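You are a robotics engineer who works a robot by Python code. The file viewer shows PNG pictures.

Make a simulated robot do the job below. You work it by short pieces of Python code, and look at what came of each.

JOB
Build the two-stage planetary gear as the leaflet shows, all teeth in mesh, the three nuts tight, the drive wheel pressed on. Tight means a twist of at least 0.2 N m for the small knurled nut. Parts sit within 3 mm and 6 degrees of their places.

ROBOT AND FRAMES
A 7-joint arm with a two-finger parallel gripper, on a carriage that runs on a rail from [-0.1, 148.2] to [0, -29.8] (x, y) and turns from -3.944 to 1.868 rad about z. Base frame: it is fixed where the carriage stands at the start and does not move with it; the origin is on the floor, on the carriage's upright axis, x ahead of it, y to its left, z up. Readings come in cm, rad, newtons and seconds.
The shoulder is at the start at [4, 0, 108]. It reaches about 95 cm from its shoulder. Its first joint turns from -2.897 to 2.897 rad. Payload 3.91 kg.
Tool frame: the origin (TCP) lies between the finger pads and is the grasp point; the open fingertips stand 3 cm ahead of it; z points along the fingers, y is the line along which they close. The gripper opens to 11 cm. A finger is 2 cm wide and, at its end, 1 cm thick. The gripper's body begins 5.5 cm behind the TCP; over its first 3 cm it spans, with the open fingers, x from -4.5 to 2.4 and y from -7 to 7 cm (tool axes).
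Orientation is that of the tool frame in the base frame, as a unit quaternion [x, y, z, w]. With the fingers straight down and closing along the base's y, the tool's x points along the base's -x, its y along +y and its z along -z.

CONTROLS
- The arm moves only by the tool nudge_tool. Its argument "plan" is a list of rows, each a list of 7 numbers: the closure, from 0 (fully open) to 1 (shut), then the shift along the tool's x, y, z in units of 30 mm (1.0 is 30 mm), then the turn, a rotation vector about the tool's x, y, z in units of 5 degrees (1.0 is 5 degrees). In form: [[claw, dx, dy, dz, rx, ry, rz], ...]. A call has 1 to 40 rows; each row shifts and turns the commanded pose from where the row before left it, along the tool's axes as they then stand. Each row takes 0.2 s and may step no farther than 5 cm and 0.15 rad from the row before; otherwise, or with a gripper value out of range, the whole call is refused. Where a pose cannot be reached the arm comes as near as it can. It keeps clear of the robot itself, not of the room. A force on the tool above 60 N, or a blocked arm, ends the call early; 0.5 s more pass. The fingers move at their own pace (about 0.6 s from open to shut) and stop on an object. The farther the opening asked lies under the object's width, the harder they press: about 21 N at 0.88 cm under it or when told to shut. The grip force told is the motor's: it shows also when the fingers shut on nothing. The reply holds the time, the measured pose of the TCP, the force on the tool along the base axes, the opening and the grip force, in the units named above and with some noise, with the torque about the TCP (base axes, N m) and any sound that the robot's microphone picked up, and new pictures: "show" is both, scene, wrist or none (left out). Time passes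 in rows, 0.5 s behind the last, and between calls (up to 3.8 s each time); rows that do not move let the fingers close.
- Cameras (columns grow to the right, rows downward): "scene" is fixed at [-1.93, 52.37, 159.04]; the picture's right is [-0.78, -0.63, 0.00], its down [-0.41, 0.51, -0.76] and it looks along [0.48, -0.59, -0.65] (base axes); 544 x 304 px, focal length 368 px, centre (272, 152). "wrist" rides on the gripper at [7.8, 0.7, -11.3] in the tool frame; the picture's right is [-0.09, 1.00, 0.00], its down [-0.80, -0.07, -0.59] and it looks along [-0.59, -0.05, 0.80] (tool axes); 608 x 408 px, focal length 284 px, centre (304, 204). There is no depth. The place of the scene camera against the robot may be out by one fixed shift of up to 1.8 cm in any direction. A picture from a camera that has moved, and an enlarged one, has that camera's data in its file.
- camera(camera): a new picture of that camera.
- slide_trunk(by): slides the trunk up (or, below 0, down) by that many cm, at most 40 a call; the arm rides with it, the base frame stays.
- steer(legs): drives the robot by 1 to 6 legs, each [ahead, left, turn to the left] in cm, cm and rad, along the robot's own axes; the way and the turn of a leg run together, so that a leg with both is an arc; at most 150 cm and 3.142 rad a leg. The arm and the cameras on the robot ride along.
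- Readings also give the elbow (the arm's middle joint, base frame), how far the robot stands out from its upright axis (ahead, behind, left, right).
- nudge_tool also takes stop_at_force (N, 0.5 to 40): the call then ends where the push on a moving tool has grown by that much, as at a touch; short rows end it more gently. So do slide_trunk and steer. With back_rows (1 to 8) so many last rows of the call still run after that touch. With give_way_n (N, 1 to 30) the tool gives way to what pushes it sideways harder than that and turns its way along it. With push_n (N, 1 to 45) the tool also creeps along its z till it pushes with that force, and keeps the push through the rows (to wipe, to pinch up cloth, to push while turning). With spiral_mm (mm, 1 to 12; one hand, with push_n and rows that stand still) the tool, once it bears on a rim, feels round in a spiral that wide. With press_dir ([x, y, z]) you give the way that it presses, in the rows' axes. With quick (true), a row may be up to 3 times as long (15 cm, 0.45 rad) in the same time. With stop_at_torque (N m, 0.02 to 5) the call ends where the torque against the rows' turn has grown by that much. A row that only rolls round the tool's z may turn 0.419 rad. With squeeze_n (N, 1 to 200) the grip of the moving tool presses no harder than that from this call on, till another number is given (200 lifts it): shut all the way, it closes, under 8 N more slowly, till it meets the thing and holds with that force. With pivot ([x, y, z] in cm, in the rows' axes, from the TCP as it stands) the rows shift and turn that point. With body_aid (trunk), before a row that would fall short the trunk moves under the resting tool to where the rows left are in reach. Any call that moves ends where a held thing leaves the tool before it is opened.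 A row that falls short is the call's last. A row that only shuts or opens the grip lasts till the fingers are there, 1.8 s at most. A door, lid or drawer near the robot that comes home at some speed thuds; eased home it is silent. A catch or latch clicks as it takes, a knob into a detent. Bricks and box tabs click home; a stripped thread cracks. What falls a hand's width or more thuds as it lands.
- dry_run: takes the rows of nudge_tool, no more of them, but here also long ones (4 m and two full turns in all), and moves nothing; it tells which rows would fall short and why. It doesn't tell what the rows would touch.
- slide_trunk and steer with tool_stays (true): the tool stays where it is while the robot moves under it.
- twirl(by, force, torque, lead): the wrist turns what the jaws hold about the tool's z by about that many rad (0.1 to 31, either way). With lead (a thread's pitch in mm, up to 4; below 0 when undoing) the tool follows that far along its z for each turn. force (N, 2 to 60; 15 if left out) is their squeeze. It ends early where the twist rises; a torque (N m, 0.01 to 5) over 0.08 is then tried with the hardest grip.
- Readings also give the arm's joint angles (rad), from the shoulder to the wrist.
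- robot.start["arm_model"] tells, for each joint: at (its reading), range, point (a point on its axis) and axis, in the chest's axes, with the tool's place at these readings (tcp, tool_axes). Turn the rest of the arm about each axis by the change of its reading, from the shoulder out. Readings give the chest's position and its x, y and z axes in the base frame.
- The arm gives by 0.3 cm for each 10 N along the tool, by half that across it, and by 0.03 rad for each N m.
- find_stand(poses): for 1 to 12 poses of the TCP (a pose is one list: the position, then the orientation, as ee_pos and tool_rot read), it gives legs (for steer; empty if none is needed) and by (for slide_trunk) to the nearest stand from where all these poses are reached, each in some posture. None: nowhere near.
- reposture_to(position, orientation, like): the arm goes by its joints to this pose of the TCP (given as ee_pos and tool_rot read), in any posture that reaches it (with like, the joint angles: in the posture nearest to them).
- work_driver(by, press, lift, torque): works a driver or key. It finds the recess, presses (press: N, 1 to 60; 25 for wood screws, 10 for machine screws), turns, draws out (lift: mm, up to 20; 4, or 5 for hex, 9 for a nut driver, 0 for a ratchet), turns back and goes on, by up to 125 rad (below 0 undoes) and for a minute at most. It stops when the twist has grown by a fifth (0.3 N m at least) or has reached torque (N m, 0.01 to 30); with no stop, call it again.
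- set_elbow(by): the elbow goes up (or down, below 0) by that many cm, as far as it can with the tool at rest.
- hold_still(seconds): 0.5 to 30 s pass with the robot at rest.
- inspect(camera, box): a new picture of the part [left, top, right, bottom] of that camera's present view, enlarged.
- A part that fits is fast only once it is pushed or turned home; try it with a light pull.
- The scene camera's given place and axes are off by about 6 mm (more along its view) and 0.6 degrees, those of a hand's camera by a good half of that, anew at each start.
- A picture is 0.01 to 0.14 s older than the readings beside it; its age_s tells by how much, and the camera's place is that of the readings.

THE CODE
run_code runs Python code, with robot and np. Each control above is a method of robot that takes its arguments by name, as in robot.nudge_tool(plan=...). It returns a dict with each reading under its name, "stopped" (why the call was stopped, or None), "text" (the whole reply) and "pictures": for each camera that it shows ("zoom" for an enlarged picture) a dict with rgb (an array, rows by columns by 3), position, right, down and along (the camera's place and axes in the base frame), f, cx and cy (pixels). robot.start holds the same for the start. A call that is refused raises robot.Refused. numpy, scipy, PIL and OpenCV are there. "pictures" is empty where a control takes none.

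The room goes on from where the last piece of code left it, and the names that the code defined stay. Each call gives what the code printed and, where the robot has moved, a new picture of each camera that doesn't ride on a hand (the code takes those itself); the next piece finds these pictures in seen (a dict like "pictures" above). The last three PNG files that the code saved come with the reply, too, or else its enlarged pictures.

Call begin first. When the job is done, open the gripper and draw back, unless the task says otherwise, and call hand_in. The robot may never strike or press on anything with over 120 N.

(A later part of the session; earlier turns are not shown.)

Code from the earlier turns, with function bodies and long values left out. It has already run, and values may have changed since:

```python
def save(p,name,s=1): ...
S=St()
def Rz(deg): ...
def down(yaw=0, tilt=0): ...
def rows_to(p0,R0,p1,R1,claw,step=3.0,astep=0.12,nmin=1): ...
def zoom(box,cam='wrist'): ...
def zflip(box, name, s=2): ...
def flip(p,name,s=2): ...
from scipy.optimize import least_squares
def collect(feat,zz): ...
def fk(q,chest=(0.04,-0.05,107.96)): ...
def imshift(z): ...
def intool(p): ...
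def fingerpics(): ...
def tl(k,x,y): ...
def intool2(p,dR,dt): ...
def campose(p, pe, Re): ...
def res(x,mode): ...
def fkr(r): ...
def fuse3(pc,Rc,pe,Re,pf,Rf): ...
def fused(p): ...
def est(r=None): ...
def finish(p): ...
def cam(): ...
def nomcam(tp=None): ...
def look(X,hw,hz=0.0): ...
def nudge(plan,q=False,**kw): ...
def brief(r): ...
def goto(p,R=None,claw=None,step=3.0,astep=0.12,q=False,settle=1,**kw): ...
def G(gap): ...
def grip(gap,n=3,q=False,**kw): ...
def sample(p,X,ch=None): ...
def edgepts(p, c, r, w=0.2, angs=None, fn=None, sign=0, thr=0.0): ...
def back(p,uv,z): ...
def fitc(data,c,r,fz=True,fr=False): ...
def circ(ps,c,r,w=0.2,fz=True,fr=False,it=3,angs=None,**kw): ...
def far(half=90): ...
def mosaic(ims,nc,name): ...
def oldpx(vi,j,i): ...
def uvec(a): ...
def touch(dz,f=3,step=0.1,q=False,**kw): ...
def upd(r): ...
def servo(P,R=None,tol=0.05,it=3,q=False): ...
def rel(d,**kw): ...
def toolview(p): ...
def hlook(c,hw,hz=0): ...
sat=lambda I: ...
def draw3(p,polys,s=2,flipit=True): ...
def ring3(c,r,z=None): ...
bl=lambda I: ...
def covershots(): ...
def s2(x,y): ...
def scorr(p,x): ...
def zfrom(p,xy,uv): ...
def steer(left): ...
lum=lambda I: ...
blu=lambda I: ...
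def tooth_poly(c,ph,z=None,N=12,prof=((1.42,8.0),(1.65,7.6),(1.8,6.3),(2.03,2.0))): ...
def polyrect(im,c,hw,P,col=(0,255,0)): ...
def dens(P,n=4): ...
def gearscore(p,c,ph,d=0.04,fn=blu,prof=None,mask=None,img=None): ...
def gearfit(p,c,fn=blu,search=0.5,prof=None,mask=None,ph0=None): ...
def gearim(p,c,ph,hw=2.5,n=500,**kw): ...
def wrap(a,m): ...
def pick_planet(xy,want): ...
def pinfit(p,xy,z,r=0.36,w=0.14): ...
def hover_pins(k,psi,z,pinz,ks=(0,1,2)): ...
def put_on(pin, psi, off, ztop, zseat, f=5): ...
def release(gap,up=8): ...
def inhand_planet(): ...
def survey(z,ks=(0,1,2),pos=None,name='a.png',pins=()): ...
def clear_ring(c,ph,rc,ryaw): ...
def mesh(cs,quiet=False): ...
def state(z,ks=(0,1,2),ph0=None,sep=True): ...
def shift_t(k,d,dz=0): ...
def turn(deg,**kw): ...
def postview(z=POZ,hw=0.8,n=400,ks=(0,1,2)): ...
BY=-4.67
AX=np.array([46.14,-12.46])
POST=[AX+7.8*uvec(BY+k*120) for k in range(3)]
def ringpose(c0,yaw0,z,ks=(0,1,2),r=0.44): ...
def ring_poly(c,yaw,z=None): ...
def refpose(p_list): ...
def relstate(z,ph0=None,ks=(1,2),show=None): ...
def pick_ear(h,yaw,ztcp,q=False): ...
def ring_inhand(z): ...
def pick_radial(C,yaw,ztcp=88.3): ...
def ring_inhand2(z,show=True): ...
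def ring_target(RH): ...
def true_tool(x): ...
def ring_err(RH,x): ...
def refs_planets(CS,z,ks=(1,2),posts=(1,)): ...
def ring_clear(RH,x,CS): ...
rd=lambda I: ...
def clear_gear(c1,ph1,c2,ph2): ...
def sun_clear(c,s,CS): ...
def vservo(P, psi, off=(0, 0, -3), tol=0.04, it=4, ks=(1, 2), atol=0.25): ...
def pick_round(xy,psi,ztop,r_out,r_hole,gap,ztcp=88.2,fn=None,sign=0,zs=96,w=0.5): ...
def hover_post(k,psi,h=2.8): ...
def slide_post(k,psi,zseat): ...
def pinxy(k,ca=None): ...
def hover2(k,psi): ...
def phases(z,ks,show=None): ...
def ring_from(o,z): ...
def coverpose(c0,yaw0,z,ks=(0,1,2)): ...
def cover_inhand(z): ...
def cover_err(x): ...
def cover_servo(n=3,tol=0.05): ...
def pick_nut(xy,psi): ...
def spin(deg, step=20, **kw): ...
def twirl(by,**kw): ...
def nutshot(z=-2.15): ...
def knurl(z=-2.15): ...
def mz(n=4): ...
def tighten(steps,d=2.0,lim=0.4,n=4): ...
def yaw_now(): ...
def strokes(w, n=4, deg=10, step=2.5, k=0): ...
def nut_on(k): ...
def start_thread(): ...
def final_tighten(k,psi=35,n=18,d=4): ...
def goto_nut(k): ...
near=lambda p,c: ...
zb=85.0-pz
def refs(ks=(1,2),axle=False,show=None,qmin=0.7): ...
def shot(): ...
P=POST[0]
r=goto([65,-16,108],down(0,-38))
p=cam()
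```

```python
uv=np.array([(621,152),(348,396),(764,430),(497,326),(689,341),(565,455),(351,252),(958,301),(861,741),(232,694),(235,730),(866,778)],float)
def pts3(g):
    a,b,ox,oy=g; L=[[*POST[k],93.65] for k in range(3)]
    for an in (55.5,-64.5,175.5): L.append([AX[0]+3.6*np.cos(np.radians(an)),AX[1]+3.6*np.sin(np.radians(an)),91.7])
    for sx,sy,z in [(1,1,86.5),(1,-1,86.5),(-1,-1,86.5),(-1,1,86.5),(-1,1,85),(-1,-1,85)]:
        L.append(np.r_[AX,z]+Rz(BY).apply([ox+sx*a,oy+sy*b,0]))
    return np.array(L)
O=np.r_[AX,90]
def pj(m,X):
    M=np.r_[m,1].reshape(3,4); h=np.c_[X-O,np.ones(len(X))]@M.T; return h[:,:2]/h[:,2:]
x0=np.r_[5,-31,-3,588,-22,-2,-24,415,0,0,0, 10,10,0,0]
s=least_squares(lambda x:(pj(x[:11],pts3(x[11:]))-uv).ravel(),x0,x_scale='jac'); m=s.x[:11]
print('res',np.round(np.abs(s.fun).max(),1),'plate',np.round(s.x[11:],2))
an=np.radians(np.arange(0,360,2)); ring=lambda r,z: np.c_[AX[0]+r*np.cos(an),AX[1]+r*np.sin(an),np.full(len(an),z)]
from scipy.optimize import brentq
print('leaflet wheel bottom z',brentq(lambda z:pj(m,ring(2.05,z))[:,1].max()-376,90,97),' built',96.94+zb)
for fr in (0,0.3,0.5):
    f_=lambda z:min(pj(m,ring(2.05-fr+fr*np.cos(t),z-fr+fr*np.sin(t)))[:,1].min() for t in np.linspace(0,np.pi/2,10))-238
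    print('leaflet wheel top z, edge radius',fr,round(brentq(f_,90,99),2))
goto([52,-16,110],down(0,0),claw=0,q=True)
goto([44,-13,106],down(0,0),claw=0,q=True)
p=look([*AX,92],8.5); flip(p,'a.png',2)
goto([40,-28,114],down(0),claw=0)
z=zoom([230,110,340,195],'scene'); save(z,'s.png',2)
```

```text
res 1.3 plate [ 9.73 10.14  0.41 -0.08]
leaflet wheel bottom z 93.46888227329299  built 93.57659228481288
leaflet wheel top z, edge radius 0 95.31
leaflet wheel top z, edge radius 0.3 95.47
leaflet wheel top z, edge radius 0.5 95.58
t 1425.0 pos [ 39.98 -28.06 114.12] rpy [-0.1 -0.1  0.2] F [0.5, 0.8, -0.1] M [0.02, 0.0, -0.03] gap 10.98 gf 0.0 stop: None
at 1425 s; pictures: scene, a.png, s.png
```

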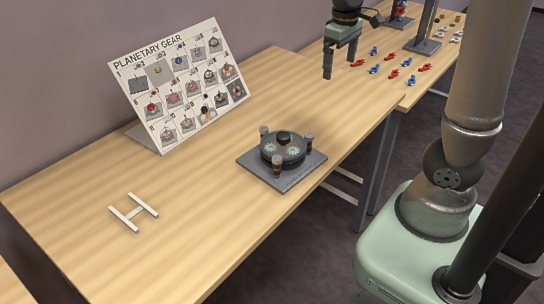

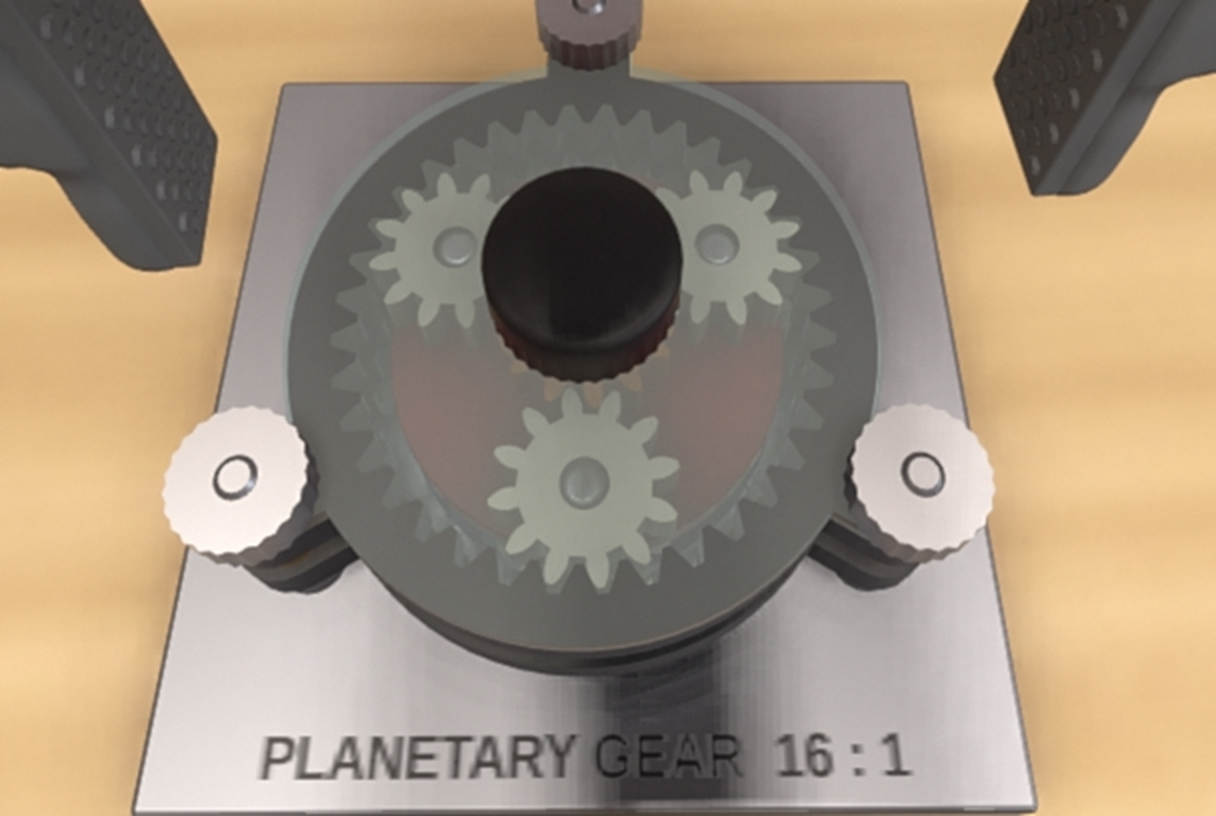

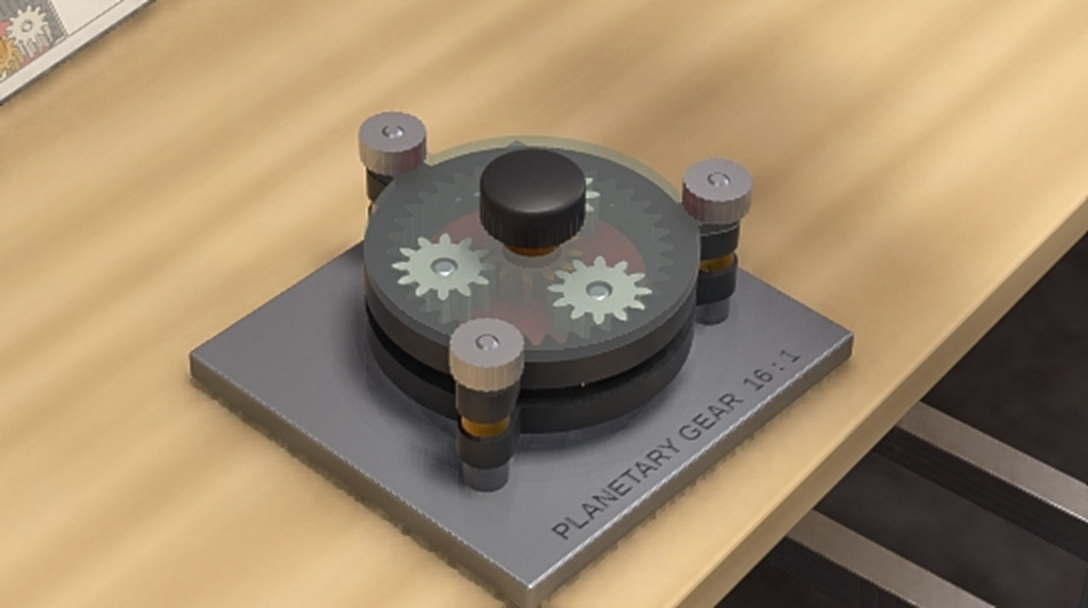

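Request:
hand_in()

```text
Handed in.
```

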